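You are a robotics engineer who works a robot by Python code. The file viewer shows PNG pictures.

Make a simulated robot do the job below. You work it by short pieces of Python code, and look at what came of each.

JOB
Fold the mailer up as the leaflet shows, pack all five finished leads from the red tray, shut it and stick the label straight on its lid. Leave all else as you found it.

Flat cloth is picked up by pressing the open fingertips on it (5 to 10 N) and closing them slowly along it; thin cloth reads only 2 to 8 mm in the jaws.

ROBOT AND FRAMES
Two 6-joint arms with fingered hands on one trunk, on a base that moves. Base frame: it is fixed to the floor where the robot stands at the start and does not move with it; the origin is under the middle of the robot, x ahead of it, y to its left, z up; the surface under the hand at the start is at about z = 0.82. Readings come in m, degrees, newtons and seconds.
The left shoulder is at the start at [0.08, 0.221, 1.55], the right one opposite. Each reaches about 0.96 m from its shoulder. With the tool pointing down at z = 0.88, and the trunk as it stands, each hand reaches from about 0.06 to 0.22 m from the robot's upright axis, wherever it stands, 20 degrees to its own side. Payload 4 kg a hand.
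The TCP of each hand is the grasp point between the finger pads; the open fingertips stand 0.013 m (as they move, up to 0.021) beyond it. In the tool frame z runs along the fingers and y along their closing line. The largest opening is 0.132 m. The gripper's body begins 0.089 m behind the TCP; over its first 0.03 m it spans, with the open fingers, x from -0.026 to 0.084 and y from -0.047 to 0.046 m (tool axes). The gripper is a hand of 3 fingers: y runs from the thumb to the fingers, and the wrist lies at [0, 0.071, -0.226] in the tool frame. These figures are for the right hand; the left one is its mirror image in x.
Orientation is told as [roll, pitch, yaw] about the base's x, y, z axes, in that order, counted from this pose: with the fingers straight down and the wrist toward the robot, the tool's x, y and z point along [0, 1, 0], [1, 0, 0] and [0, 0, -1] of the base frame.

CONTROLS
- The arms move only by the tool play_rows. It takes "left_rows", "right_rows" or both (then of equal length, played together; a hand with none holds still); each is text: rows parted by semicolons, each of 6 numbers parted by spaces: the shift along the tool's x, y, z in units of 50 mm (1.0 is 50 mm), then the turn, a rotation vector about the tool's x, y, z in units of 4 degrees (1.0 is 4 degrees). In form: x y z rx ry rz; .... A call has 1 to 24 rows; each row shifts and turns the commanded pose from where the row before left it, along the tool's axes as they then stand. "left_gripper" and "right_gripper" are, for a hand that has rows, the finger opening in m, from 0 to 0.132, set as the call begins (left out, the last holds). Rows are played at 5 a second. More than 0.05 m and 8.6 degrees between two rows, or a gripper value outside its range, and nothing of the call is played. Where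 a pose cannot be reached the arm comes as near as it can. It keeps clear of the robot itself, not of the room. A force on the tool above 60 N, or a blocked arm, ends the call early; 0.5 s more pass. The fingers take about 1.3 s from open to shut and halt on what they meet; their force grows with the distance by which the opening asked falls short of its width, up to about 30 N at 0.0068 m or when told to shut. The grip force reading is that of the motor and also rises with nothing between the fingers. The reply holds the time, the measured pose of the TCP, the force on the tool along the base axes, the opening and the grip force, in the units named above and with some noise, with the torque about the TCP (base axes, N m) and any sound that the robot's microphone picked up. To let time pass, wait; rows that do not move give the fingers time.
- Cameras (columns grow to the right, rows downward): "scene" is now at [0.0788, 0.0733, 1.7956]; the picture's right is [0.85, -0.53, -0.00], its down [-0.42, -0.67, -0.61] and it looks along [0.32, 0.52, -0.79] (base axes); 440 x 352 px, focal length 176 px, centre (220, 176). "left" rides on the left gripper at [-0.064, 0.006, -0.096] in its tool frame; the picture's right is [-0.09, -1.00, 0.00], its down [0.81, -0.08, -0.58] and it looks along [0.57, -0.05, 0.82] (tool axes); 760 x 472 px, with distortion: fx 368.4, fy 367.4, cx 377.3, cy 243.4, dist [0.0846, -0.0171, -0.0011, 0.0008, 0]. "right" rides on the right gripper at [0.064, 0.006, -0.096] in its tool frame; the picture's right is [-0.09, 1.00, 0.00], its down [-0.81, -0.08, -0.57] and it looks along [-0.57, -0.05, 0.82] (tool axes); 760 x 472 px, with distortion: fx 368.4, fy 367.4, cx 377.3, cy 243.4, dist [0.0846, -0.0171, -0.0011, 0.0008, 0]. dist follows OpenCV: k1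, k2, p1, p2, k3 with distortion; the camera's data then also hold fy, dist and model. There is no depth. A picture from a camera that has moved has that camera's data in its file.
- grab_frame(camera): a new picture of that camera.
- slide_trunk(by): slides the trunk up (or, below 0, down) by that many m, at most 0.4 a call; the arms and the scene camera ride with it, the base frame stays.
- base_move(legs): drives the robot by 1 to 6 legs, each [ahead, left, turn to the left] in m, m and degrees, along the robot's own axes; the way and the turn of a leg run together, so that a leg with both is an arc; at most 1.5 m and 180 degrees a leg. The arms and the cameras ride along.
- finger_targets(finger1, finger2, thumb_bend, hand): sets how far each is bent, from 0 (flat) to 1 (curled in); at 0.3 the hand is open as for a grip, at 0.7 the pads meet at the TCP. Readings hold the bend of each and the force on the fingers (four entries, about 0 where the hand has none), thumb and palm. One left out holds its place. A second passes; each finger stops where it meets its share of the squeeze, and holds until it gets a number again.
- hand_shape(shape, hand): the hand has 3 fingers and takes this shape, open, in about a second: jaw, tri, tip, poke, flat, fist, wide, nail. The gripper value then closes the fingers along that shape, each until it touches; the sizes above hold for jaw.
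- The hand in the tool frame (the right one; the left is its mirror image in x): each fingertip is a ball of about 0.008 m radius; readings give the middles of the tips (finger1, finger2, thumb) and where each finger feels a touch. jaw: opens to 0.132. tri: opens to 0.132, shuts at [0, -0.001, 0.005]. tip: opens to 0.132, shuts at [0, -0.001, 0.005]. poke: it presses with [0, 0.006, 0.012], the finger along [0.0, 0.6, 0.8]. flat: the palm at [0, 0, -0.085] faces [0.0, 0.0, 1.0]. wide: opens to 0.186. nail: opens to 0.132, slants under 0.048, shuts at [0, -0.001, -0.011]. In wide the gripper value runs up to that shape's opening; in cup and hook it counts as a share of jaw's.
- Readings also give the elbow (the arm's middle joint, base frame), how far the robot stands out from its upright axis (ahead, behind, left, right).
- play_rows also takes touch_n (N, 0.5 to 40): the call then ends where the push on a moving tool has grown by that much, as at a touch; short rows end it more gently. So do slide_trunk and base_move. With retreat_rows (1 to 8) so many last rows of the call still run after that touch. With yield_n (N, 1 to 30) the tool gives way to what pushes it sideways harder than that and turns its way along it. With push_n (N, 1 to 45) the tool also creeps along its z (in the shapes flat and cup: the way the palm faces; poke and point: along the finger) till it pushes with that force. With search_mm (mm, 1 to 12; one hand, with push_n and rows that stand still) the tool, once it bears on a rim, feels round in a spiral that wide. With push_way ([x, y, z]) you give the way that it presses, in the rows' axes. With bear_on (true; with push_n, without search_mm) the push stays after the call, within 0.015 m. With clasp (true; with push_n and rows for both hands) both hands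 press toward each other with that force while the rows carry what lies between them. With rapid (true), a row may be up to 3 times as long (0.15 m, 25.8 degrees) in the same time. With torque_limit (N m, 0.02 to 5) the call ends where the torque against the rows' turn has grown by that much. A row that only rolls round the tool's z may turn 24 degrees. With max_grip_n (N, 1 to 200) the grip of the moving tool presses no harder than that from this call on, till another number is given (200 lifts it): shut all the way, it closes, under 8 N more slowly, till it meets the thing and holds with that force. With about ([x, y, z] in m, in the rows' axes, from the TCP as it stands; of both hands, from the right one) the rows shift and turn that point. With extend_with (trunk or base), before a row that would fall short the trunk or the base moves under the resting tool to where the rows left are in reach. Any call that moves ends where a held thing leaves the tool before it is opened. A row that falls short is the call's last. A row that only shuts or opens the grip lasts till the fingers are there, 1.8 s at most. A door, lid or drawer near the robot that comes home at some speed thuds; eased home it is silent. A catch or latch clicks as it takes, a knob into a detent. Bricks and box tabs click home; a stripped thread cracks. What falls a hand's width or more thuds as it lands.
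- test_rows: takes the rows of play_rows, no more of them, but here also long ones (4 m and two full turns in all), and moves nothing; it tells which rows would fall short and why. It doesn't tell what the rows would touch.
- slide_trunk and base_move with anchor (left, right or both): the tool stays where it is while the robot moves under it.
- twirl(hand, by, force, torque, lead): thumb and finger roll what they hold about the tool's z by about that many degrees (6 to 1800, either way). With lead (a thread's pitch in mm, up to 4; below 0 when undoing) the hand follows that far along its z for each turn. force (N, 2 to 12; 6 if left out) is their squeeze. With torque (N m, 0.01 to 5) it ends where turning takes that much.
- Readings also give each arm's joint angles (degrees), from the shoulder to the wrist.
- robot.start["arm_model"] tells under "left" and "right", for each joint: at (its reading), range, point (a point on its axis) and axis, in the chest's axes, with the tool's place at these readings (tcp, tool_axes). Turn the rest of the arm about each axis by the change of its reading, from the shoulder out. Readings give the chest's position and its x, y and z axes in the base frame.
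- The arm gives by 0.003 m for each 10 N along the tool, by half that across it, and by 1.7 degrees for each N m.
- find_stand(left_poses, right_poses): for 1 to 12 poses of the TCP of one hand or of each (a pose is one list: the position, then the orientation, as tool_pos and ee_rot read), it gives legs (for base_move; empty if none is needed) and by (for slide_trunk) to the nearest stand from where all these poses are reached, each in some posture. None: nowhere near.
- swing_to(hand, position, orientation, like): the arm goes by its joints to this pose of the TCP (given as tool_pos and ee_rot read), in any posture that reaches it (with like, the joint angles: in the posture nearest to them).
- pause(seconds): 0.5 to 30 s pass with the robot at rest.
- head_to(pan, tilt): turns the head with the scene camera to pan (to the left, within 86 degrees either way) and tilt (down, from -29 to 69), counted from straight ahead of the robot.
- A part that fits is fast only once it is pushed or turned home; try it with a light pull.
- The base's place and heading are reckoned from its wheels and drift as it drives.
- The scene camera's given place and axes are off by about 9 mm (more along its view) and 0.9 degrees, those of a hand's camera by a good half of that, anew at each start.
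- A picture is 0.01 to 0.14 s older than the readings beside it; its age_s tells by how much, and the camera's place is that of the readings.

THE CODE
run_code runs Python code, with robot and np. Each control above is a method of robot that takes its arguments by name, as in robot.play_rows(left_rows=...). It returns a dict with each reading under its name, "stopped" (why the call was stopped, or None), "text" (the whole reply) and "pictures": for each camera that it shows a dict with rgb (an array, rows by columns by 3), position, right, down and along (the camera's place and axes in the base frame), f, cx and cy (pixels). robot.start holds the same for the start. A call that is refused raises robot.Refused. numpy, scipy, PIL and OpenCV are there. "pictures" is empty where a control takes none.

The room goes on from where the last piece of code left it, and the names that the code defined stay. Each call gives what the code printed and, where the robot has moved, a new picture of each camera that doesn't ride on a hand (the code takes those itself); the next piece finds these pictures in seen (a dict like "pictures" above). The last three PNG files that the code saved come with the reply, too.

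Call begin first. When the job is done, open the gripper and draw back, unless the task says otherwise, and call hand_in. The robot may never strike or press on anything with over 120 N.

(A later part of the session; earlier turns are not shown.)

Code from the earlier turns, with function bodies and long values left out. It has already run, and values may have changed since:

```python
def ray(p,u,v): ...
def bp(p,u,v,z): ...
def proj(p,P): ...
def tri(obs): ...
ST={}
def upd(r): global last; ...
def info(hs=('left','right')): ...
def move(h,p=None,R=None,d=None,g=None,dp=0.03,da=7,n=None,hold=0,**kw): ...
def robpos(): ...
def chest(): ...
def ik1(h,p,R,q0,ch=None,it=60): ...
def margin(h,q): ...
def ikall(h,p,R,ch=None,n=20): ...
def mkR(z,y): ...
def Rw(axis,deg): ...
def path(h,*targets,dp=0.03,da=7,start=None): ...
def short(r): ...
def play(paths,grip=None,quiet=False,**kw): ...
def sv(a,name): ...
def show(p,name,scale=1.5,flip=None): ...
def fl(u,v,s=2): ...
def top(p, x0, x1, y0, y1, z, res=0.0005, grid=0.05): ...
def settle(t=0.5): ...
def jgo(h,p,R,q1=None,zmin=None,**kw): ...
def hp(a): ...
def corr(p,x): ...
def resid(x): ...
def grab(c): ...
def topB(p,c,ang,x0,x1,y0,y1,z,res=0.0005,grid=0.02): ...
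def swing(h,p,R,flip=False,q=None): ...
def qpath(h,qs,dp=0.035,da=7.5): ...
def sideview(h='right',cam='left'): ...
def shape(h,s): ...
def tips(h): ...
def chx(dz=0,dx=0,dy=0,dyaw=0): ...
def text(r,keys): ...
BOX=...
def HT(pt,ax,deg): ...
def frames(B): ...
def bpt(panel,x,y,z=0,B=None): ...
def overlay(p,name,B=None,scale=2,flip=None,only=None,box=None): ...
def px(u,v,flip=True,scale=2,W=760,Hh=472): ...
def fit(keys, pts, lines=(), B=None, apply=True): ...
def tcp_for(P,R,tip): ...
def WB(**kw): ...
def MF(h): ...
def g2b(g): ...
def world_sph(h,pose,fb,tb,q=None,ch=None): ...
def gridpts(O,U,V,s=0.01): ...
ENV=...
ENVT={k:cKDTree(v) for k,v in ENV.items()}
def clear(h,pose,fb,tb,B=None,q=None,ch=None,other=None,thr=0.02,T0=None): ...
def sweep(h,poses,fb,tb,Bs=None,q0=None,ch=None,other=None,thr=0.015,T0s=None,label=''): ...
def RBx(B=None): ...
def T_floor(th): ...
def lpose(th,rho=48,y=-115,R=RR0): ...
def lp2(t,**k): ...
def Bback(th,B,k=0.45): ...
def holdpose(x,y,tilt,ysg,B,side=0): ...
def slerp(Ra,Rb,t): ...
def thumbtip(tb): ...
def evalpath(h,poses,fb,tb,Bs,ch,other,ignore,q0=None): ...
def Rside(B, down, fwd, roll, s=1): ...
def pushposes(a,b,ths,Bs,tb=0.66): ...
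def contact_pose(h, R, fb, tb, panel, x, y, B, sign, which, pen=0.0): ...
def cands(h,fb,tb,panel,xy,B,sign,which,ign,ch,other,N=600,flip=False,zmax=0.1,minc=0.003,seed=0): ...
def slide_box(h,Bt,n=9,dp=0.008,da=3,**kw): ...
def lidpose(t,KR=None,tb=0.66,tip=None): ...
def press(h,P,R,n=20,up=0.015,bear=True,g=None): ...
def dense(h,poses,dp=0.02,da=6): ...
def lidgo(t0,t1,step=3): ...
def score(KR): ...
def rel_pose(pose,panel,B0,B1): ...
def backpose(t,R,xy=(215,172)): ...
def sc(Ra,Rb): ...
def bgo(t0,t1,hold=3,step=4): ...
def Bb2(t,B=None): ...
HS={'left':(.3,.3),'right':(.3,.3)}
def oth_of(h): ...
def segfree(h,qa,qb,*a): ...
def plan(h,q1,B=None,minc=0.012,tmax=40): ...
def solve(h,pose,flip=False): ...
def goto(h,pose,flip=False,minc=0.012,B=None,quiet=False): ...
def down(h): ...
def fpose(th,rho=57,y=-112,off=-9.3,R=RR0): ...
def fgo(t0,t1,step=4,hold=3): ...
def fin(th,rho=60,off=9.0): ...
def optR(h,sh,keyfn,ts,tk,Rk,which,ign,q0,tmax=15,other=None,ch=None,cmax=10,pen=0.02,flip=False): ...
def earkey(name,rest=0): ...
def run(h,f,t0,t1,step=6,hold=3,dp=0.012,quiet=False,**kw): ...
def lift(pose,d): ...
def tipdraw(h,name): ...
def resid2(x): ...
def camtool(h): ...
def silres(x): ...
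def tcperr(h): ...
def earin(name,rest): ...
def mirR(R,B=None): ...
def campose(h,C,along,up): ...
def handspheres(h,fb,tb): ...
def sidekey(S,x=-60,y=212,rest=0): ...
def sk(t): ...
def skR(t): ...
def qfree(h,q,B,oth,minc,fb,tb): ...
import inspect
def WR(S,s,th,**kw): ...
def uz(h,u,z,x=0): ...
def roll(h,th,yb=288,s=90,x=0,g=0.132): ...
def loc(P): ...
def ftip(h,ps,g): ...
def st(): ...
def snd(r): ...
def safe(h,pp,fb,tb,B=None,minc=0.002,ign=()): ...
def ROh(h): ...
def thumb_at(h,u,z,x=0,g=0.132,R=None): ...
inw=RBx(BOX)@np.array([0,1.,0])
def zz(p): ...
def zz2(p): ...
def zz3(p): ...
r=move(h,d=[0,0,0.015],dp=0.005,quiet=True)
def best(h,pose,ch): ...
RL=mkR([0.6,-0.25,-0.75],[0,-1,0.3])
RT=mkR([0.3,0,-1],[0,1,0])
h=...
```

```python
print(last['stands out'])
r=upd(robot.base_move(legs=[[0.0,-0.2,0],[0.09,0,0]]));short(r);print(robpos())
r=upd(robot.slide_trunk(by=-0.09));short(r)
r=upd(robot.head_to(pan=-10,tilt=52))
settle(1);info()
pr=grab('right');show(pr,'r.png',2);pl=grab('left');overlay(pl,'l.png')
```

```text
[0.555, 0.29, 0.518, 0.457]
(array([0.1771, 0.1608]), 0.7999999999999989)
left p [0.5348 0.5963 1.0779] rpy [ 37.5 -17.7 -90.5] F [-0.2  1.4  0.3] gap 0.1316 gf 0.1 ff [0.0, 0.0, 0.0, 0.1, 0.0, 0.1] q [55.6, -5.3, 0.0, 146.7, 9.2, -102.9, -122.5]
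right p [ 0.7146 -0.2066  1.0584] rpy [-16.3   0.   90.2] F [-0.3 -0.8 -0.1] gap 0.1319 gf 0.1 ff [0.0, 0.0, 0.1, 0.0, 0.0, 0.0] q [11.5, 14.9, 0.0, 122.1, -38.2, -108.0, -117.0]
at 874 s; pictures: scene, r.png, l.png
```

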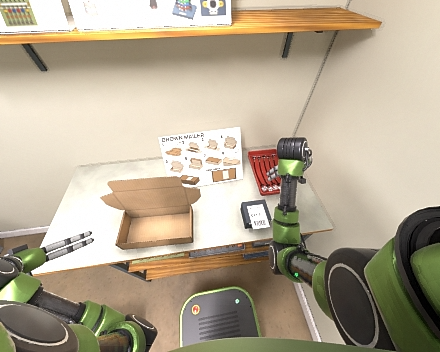

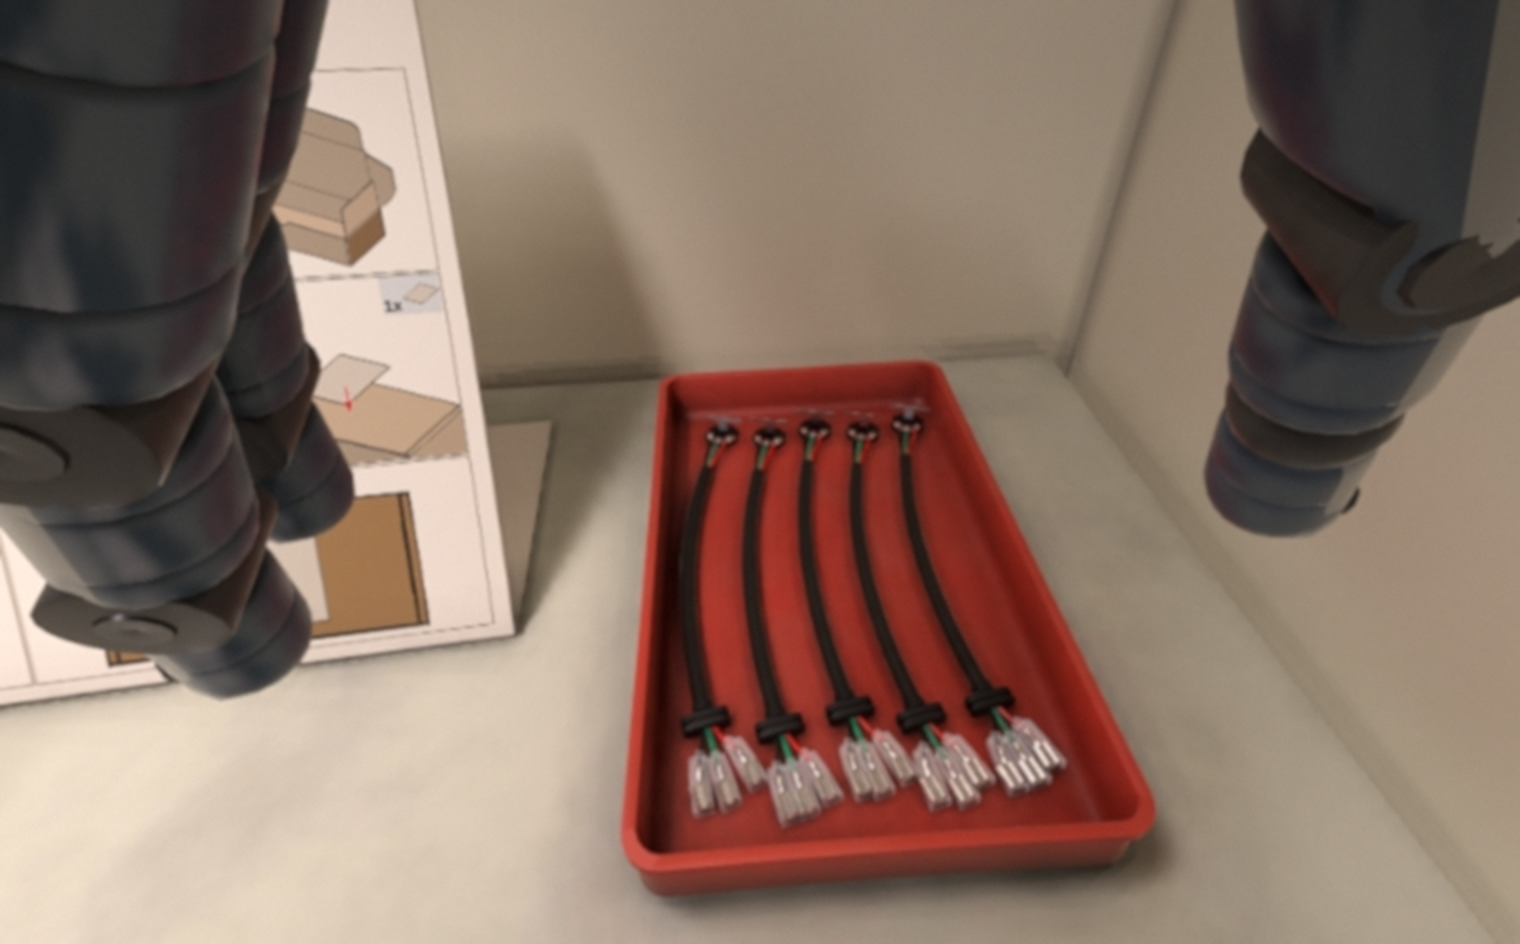

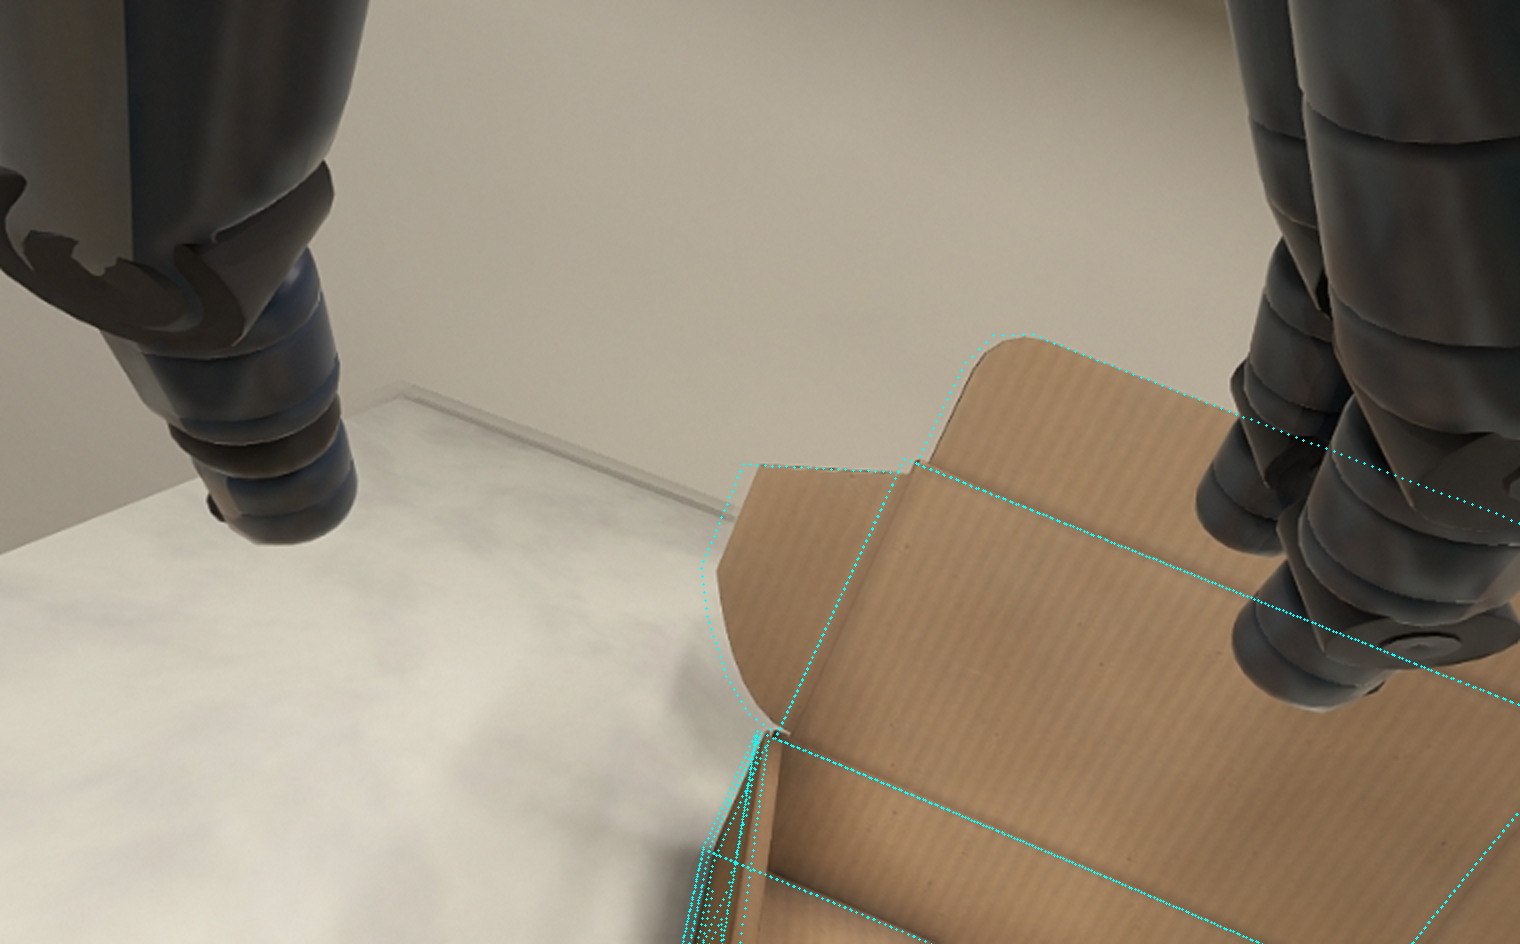

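```python
h='right';pA=pr
tg=(np.array([0.81,-0.245,0.96]),mkR([0.05,0,-1],[0,1,0]))
pp=path(h,tg);sweep(h,pp,0.3,0.3,BOX,other=oth_of(h),thr=0.03)
play({h:safe(h,pp,0.3,0.3,minc=0.01)+[pp[-1]]*2})
pB=grab('right');show(pB,'r.png',2)
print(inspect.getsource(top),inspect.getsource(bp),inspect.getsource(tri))
```

```text
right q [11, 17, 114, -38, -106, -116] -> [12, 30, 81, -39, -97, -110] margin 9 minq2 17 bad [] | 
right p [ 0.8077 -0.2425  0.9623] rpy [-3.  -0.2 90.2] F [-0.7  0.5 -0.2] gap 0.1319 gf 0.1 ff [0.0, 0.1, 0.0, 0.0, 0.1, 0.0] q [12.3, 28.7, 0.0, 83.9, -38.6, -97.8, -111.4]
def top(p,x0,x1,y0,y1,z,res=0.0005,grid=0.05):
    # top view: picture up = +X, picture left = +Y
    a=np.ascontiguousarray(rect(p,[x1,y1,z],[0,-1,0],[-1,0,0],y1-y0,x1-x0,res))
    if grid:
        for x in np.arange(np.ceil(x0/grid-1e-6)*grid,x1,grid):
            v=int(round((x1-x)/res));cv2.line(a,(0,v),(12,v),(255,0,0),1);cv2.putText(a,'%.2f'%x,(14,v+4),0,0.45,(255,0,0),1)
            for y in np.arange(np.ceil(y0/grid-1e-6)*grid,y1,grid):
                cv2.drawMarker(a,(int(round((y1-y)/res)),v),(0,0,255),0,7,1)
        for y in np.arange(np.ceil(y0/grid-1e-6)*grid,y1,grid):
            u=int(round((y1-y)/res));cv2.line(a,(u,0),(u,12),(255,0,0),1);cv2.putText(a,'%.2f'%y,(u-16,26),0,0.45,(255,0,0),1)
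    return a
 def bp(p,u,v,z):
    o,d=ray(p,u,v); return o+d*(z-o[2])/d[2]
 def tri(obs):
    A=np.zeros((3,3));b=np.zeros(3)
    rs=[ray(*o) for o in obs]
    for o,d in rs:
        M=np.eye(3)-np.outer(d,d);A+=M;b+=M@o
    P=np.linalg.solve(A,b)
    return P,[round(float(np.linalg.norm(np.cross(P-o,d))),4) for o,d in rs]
at 876 s; pictures: scene, r.png
```

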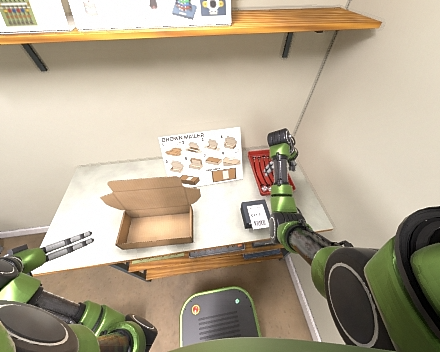

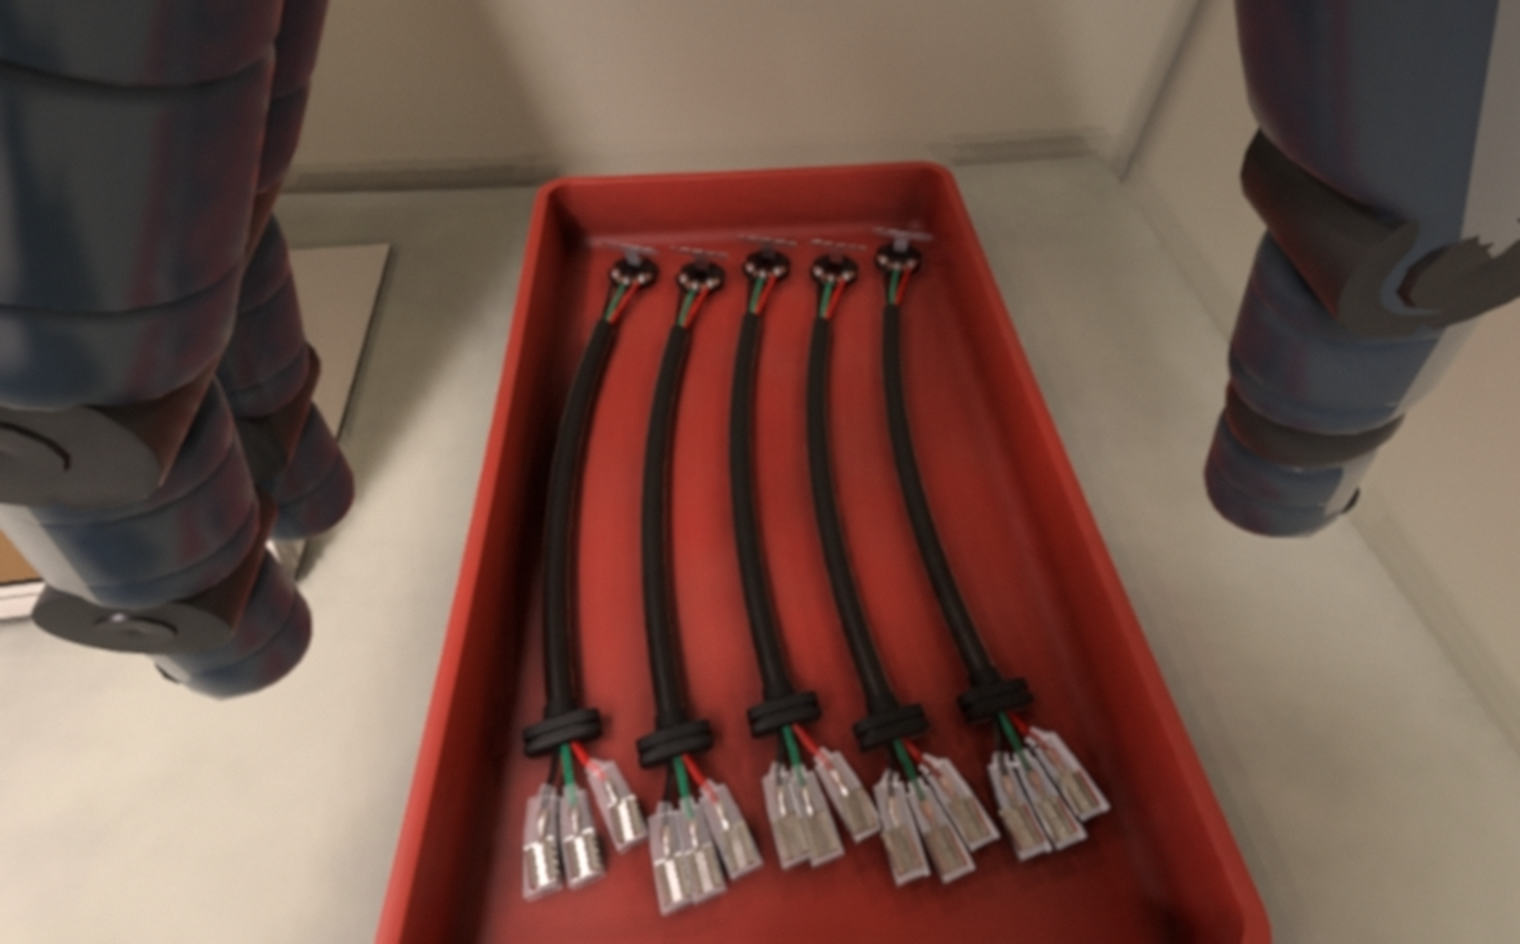

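```python
for a,b in [((706,720),(562,732)),((780,729),(674,743)),((850,710),(784,712)),((921,716),(890,726)),((990,701),(995,700)),((722,436),(633,271)),((815,430),(766,265)),((907,425),(898,260))]:
    print(tri([(pA,*px(*a)),(pB,*px(*b))]))
sv(np.hstack([top(pB,0.73,1.08,-0.37,-0.13,0.832,res=0.0004),top(pA,0.73,1.08,-0.37,-0.13,0.832,res=0.0004)]),'t.png')
```

```text
(array([ 0.8245, -0.1783,  0.8306]), [0.0006, 0.0006])
(array([ 0.8188, -0.2111,  0.8279]), [0.0003, 0.0003])
(array([ 0.8247, -0.2441,  0.8288]), [0.0006, 0.0006])
(array([ 0.8168, -0.2745,  0.8328]), [0.0006, 0.0006])
(array([ 0.822 , -0.3073,  0.8324]), [0.0005, 0.0005])
(array([ 1.0536, -0.1915,  0.8184]), [0.0004, 0.0004])
(array([ 1.0581, -0.2586,  0.8144]), [0.0001, 0.0001])
(array([ 1.0631, -0.328 ,  0.809 ]), [0.0007, 0.0007])
at 876 s; pictures: t.png
```

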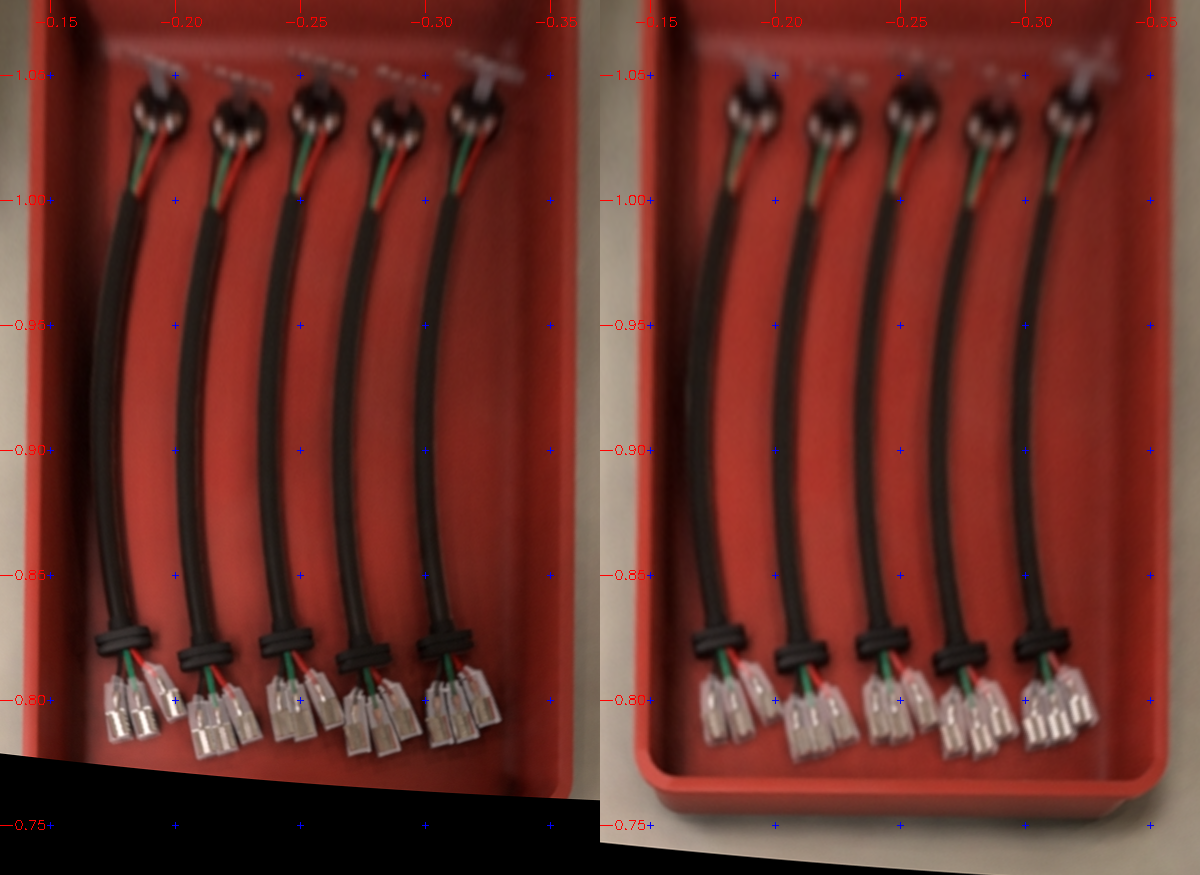

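```python
ENV['tray']=ENV['tray']+np.array([0.025,-0.003,0]) if ENV['tray'][0,0]<0.74 else ENV['tray']
from scipy.spatial import cKDTree
ENVT['tray']=cKDTree(ENV['tray'])
RG=mkR([0,0,-1],[0,1,0])
def Rbox(t): return RBx(BOX)@Rw([0,1,0],t)@mkR([0,0,-1],[-1,0,0])   # t>0: wrist away from the robot
print(Rbox(20)[:,2])
b=g2b(0.02)
for dz in (0,-0.04):
  ch=chx(dz);print(dz,ch[0])
  for name,ps in [('t1',([0.918,-0.302,0.838],RG)),('t1up',([0.90,-0.302,0.95],RG)),('t5',([0.918,-0.2,0.838],RG)),
                ('b1',(bpt('floor',32,0,15),Rbox(-18))),('b1up',(bpt('floor',0,0,130),Rbox(-5))),('b5',(bpt('floor',-36,0,20),Rbox(22))),('mid',([0.64,0.0,0.96],Rbox(0)))]:
    ps=(np.array(ps[0]),ps[1]);x=best('right',ps,ch)
    print(name,None if x is None else (x[0].round(0).astype(int).tolist(),round(x[1])),None if x is None else {k:round(v*1000) for k,v in clear('right',ps,b,b,BOX,x[0],ch,oth_of('left') if 0 else oth_of('right'),0.015).items()})
```

```text
[-0.3418  0.0125 -0.9397]
0 [0.1818 0.1586 1.404 ]
t1 None None
t1up ([15, 52, 40, -39, -82, -102], 33) {}
t5 None None
b1 ([-58, 26, 62, -55, -64, -105], 49) {'f_mid/floor': 3, 'f_tip/floor': -4, 't_tip/floor': 8, 't_prox/back': 3, 't_mid/back': 4, 't_tip/back': 12, 't_prox/lid': 3, 't_mid/lid': 4, 'f_mid/table': 4, 'f_tip/table': -2, 't_tip/table': 9}
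b1up ([-57, 28, 82, -38, -84, -126], 31) {}
b5 ([-50, 34, 56, -15, -79, -126], 36) {'f_tip/floor': 13, 't_mid/floor': 12, 't_tip/floor': 1, 'f_prox/front': 2, 'f_mid/front': -3, 'f_tip/front': -1, 'f_tip/table': 15, 't_mid/table': 14, 't_tip/table': 2}
mid ([-12, -4, 128, -9, -85, -168], 4) {}
-0.04 [0.1818 0.1586 1.364 ]
t1 None None
t1up ([15, 52, 47, -39, -87, -107], 28) {}
t5 None None
b1 ([-58, 25, 70, -53, -68, -111], 47) {'f_mid/floor': 3, 'f_tip/floor': -4, 't_tip/floor': 8, 't_prox/back': 3, 't_mid/back': 4, 't_tip/back': 12, 't_prox/lid': 3, 't_mid/lid': 4, 'f_mid/table': 4, 'f_tip/table': -2, 't_tip/table': 9}
b1up ([-57, 30, 86, -37, -89, -129], 26) {}
b5 ([-50, 34, 63, -14, -86, -127], 29) {'f_tip/floor': 13, 't_mid/floor': 12, 't_tip/floor': 1, 'f_prox/front': 2, 'f_mid/front': -3, 'f_tip/front': -1, 'f_tip/table': 15, 't_mid/table': 14, 't_tip/table': 2}
mid ([-12, -1, 132, -9, -92, -169], 3) {}
at 876 s; pictures: none, as the robot has not moved
```

```python
for dz in (0,-0.05,-0.1):
  ch=chx(dz)
  for pit in (0,6,10,14):
    R=Rw([0,1,0],-pit)@RG
    o=[]
    for P in ([0.918,-0.302,0.838],[0.918,-0.2,0.838]):
        x=best('right',(np.array(P),R),ch);o.append(None if x is None else (x[0].round(0).astype(int).tolist(),round(x[1])))
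    print(dz,pit,o)
```

```text
0 0 [None, None]
0 6 [None, None]
0 10 [None, ([7, 46, 31, -42, -69, -80], 29)]
0 14 [([16, 49, 25, -43, -57, -82], 23), ([7, 41, 40, -42, -69, -80], 38)]
-0.05 0 [None, None]
-0.05 6 [([15, 55, 22, -41, -66, -89], 20), ([6, 47, 39, -40, -78, -88], 37)]
-0.05 10 [([16, 48, 36, -39, -68, -92], 34), ([7, 42, 47, -40, -78, -88], 37)]
-0.05 14 [([16, 44, 44, -38, -68, -92], 42), ([7, 39, 53, -40, -77, -87], 38)]
-0.1 0 [([15, 63, 17, -41, -73, -94], 15), ([6, 52, 37, -40, -86, -94], 29)]
-0.1 6 [([15, 51, 40, -38, -77, -98], 38), ([6, 45, 50, -39, -86, -94], 29)]
-0.1 10 [([16, 46, 48, -37, -76, -98], 39), ([7, 42, 56, -39, -85, -93], 30)]
-0.1 14 [([16, 43, 54, -36, -75, -98], 40), ([7, 39, 61, -39, -83, -92], 32)]
at 876 s; pictures: none, as the robot has not moved
```

```python
ch=chx(-0.08)
C=np.array([0.60,0.68,1.13]);al=np.array([0.65,0.38,0.84])-C
for ang in range(0,360,30):
    up=Rw(al/np.linalg.norm(al),ang)@np.array([0,0,1.])
    ps=campose('left',C,al,up);x=best('left',ps,ch)
    if x is not None: print(ang,ps[0].round(3),ps[1][:,2].round(2),x[0].round(0),round(x[1]),{k:round(v*1000) for k,v in clear('left',ps,.3,.3,BOX,x[0],ch,None,0.05).items()})
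```

```text
30 [0.615 0.599 1.049] [ 0.32 -0.2  -0.93] [  51.   15.  130.   61. -104.  151.] 11 {}
60 [0.616 0.599 1.049] [ 0.56 -0.31 -0.77] [  59.   12.  123.   87. -103.  124.] 12 {}
90 [0.616 0.598 1.05 ] [ 0.66 -0.49 -0.57] [  61.   14.  109.  107. -113.  100.] 2 {}
at 876 s; pictures: none, as the robot has not moved
```

```python
C=np.array([0.60,0.71,1.13]);al=np.array([0.65,0.40,0.84])-C
OBS=campose('left',C,al,Rw(al/np.linalg.norm(al),40)@np.array([0,0,1.]))
print(best('left',OBS,chx(-0.08)))
goto('left',(OBS[0]+[0,0,0.08],OBS[1]))
RG5=Rw([0,1,0],-5)@RG
r=move('right',[0.88,-0.30,1.02],RG5,g=0.02,quiet=True);HS['right']=(g2b(0.02),)*2
r=upd(robot.slide_trunk(by=-0.08));short(r);settle(0.5)
pp=safe('right',path('right',([0.918,-0.302,0.875],RG5),dp=0.02),b,b)
play({'right':pp+[pp[-1]]*2});print(chest()[0])
pr=grab('right');show(pr,'r.png',2);pl=grab('left');print(overlay(pl,'l.png'))
```

```text
(array([  57.0249,   16.7316,  123.3117,   72.5316, -103.6187,  140.5501]), 11.381327968645152)
left n 38 min [0.5483 0.5968 1.0865] max [0.6456 0.7291 1.1893]
left p [0.6142 0.6277 1.1286] rpy [  1.8  28.3 153.5] F [-0.4  0.5 -0.2] gap 0.1316 gf 0.1 ff [0.0, 0.1, 0.0, 0.0, 0.1, 0.0] q [57.5, 16.3, 0.0, 124.3, 73.0, -104.0, 141.0]
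right p [ 0.9202 -0.3003  0.8744] rpy [-5.1 -0.3 90. ] F [ 0.1  0.5 -0.1] gap 0.0201 gf 0.0 ff [0.0, 0.1, 0.1, 0.0, 0.0, 0.0] q [15.4, 50.5, 0.0, 44.0, -37.5, -80.1, -101.1]
[0.1832 0.1583 1.3215]
True
at 891 s; pictures: scene, r.png, l.png
```

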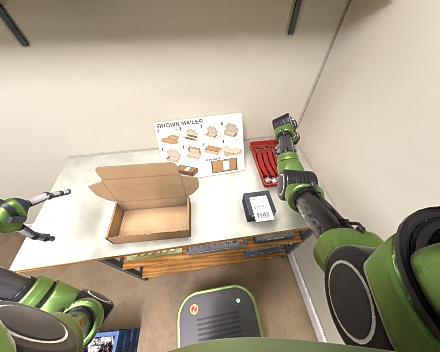

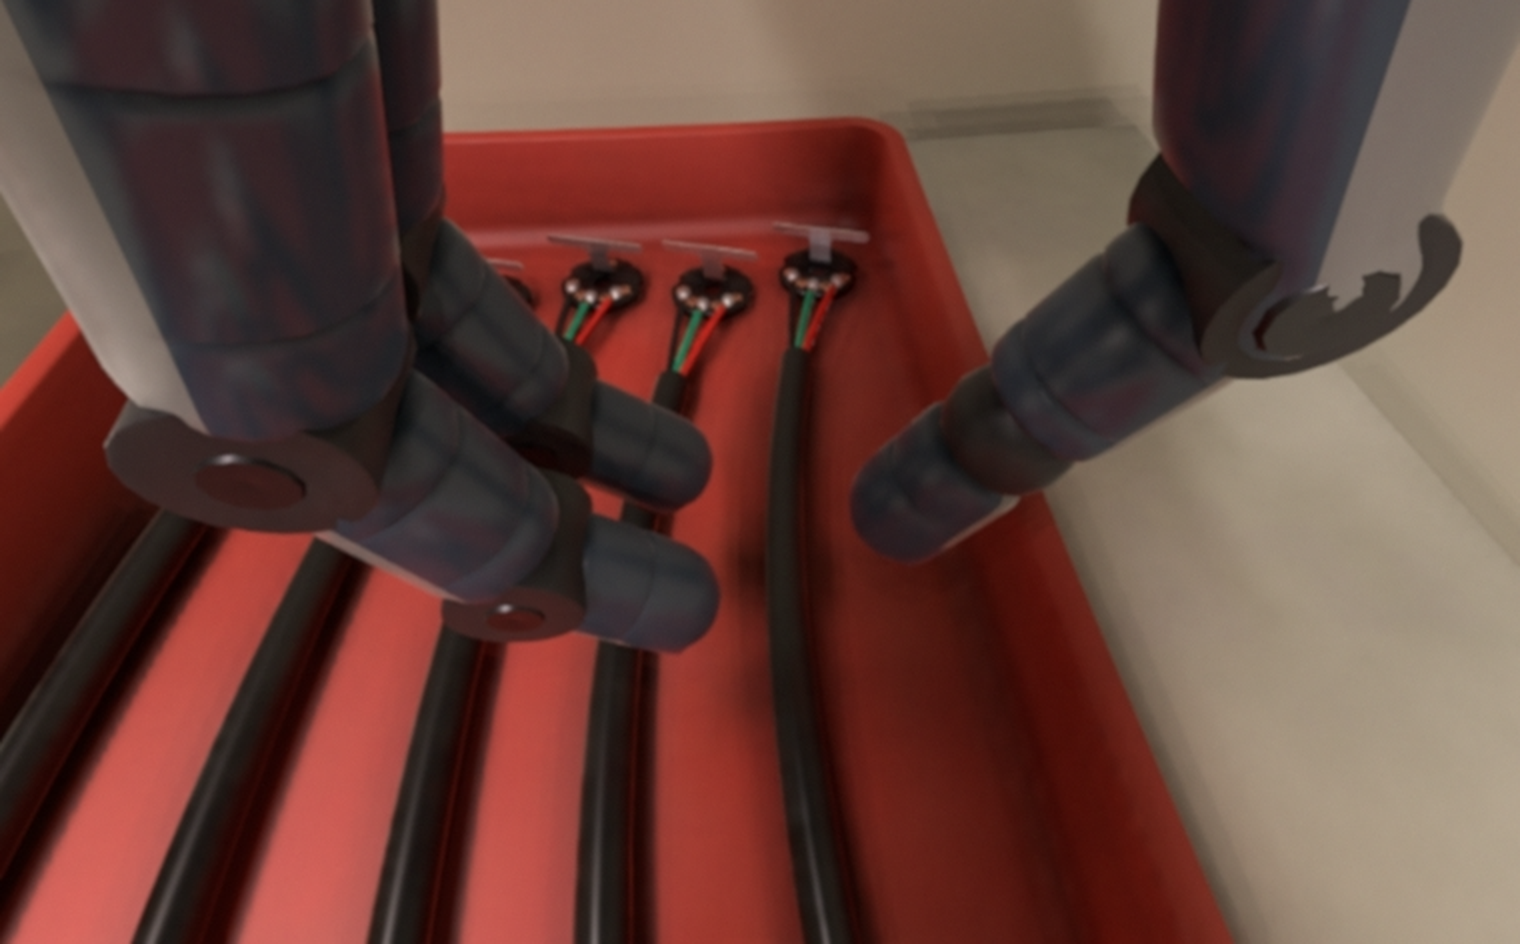

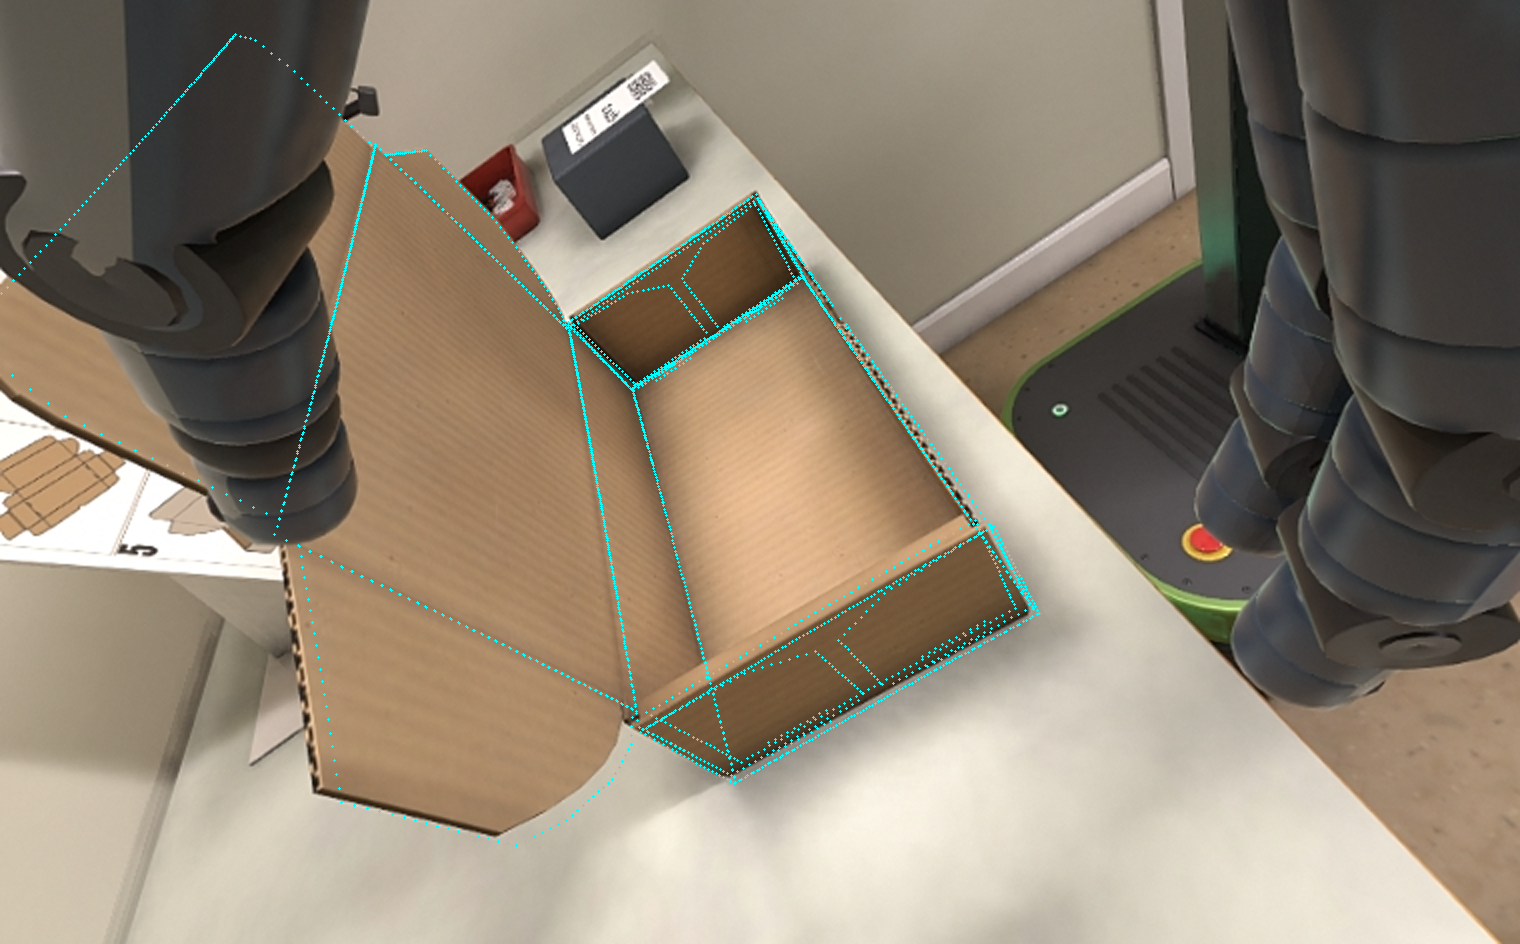

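```python
pC=pr
def line_yz(obs):
    # obs: (pic,uv1,uv2) each giving a plane through the camera; returns the points of the common line at X=.85,.918,1.0
    A=[];bb=[]
    for p,a,c in obs:
        o,d1=ray(p,*px(*a));o,d2=ray(p,*px(*c));n=np.cross(d1,d2);n/=np.linalg.norm(n);A.append(n);bb.append(n@o)
    A=np.array(A);bb=np.array(bb)
    return [np.r_[X,np.linalg.lstsq(A[:,1:],bb-A[:,0]*X,rcond=None)[0]].round(4) for X in (0.85,0.918,1.0)]
print('right rim outer',line_yz([(pB,(1262,900),(1010,300)),(pC,(1225,920),(940,230)),(pA,(1145,780),(965,420))]))
print('left rim outer',line_yz([(pB,(385,900),(508,330)),(pA,(625,800),(655,420)),(pC,(5,385),(75,315))]))
for a,c in [((898,260),(818,274)),((834,270),(714,291)),((766,265),(604,284)),((891,305),(797,350)),((822,319),(671,373))]:
    print(tri([(pB,*px(*a)),(pC,*px(*c))]))
for z in (0.828,0.832,0.836): print(z,bp(pC,*px(800,760),z),bp(pC,*px(605,760),z),bp(pB,*px(900,425),z))
sv(np.hstack([top(pC,0.83,1.08,-0.37,-0.13,0.832,res=0.0004),top(pB,0.83,1.08,-0.37,-0.13,0.832,res=0.0004)]),'t.png')
```

```text
right rim outer [array([ 0.85  , -0.3417,  0.8654]), array([ 0.918 , -0.3327,  0.8837]), array([ 1.    , -0.3219,  0.9058])]
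left rim outer [array([ 0.85  , -0.152 ,  0.8655]), array([ 0.918 , -0.1506,  0.8593]), array([ 1.    , -0.149 ,  0.8518])]
(array([ 1.0502, -0.3249,  0.8188]), [0.0001, 0.0001])
(array([ 1.0442, -0.2914,  0.8197]), [0.0001, 0.0001])
(array([ 1.0482, -0.2578,  0.8219]), [0.0003, 0.0003])
(array([ 1.0109, -0.3135,  0.8235]), [0.0004, 0.0004])
(array([ 0.9978, -0.2789,  0.8299]), [0.0001, 0.0001])
0.828 [ 0.8987 -0.3011  0.828 ] [ 0.9019 -0.267   0.828 ] [ 0.9346 -0.3023  0.828 ]
0.832 [ 0.8974 -0.3009  0.832 ] [ 0.9006 -0.2677  0.832 ] [ 0.9313 -0.3011  0.832 ]
0.836 [ 0.8962 -0.3006  0.836 ] [ 0.8992 -0.2685  0.836 ] [ 0.9281 -0.2999  0.836 ]
at 891 s; pictures: t.png
```

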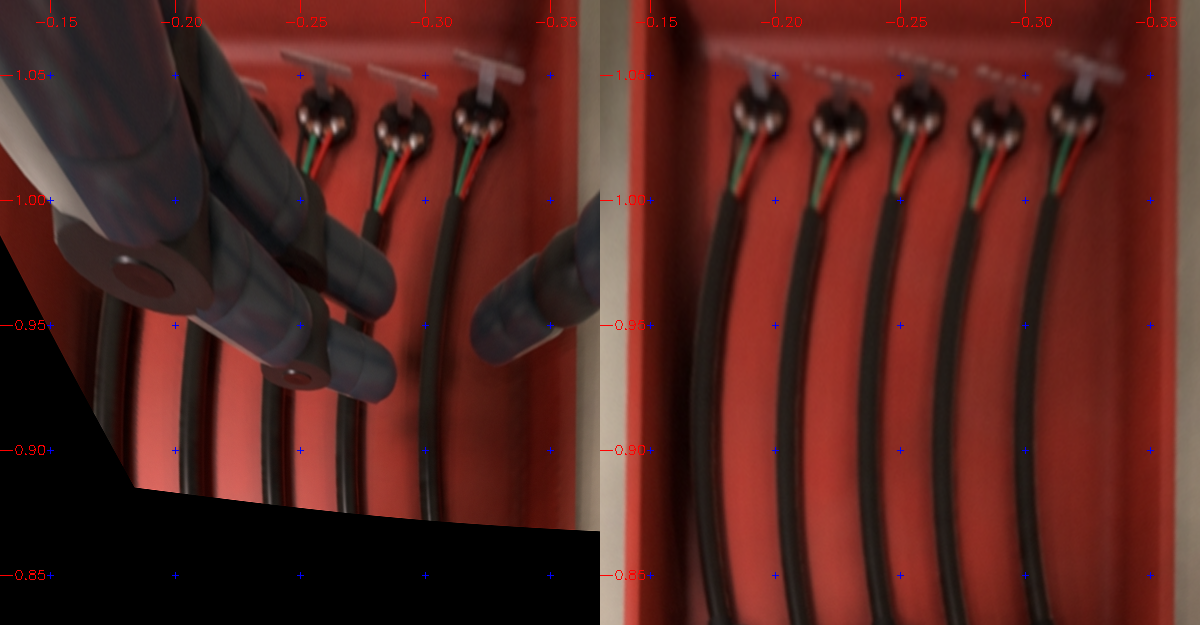

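```python
def rimpts(y0,y1,x0=0.765,x1=1.07,z=0.861):
    P=[]
    for x in np.arange(x0,x1,0.004):
        for y in (y0,y0-0.005,y1,y1+0.005): P.append([x,y,z])
        for k in np.linspace(0,1,6): P+= [[x,y0-0.005-0.006*k,z-0.036*k],[x,y1+0.005+0.006*k,z-0.036*k]]
    for y in np.arange(y1,y0,0.004): P+=[[x0,y,z],[x1,y,z]]
    return np.array(P)
ENV['tray']=rimpts(-0.152,-0.343);ENVT['tray']=cKDTree(ENV['tray'])
def Rgr(tilt,pit=5): return Rw([1,0,0],-tilt)@Rw([0,1,0],-pit)@RG
print(Rgr(15)[:,2])
b=g2b(0.018)
for t in (10,15,20):
    ps=(np.array([0.918,-0.301+0.001,0.8385+0.017*np.sin(np.radians(t))]),Rgr(t));x=best('right',ps,None)
    print(t,x and x[0].round(0),{k:round(v*1000,1) for k,v in clear('right',ps,b,b,None,None,None,None,0.008).items()})
```

```text
[ 0.0872 -0.2578 -0.9623]
10 [ 12.  50.  37. -50. -75. -92.] {'t_mid/tray': np.float64(2.2), 't_tip/tray': np.float64(3.6), 'f_tip/table': np.float64(2.1)}
15 [ 10.  49.  37. -55. -76. -89.] {'t_mid/tray': np.float64(5.0), 't_tip/tray': np.float64(5.5), 'f_tip/table': np.float64(2.3)}
20 [  9.  49.  35. -61. -76. -86.] {'t_mid/tray': np.float64(7.8), 'f_mid/table': np.float64(7.7), 'f_tip/table': np.float64(2.5)}
at 891 s; pictures: none, as the robot has not moved
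```

```python
h='right'
R1=Rgr(12)
r=move(h,[0.918,-0.301,0.858],R1,g=0.018,dp=0.01,hold=1,quiet=True)
r=move(h,[0.918,-0.301,0.835],R1,dp=0.003,touch_n=1.5)
def wt(): return np.array([ST[h][0]+ST[h][1]@t for t in tips(h)]).round(4)
print(wt(),last['right_touch'])
pr=grab('right');show(pr,'r.png',2)
```

```text
!! stopped in row 7 (right hand): the force on the tool changed by as much as was asked; the commanded pose now lies on the row's line, as far along as the tool got
right p [ 0.916  -0.3024  0.8425] rpy [-5.2 12.1 89.9] F [ 0.6 -0.2  0.4] gap 0.0185 gf 0.1 ff [0.4, 0.0, 0.1, 0.0, 0.0, 0.0] q [11.7, 47.2, 0.0, 41.5, -51.4, -76.4, -92.4]
STOPPED: stopped in row 7 (right hand): the force on the tool changed by as much as was asked; the commanded pose now lies on the row's line, as far along as the tool got
[[ 0.9046 -0.2878  0.8327]
 [ 0.9286 -0.2878  0.8353]
 [ 0.9164 -0.3213  0.8433]] [[0.0161, 0.0151, 0.0141], None, None]
at 894 s; pictures: scene, r.png
```

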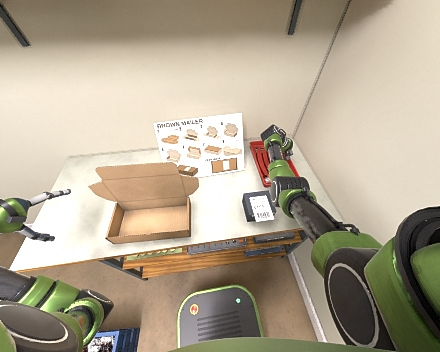

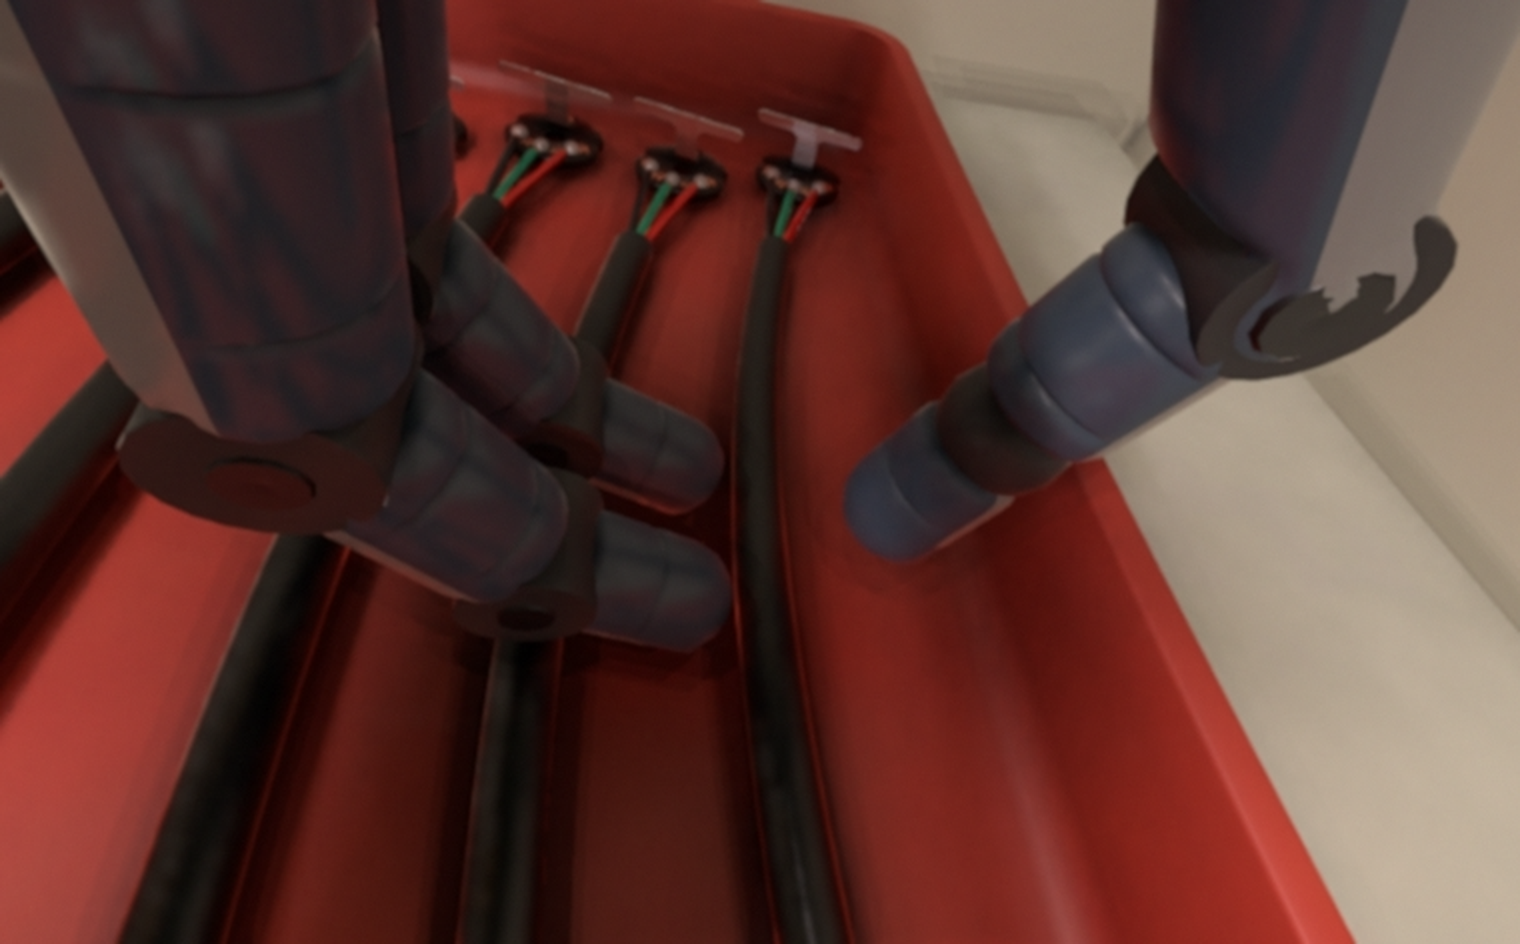

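```python
r=move(h,d=[0,0,0.022],dp=0.01,quiet=True)
R2=Rgr(-2,2)
print(best(h,(np.array([0.913,-0.268,0.838]),R2),None))
r=move(h,[0.913,-0.268,0.858],R2,dp=0.01,hold=2,quiet=True)
pr=grab('right')
def leadY(p,X,y0,z=0.829,w=0.013):
    ys=np.arange(y0-w,y0+w,0.0005);P=np.array([[X,y,z] for y in ys]);uv=proj(p,P)
    from scipy.ndimage import map_coordinates
    v=map_coordinates(p['rgb'][...,0].astype(float)-p['rgb'][...,1],[uv[:,1],uv[:,0]],order=1)
    m=v<0.25*np.percentile(v,90)
    return round(float(ys[m].mean()),4),round(float(m.sum()*0.0005),4)
for X in (0.875,0.885,0.895): print(X,leadY(pr,X,-0.268))
print(wt());show(pr,'r.png',2)
```

```text
(array([ 12.9139,  52.5002,  34.2421, -37.5325, -78.3059, -96.5613]), 32.24206118718907)
0.875 (-0.2675, 0.0075)
0.885 (-0.267, 0.0075)
0.895 (-0.2667, 0.007)
[[ 0.8994 -0.2524  0.8524]
 [ 0.9235 -0.2535  0.8531]
 [ 0.9114 -0.2879  0.8535]]
at 896 s; pictures: scene, r.png
```

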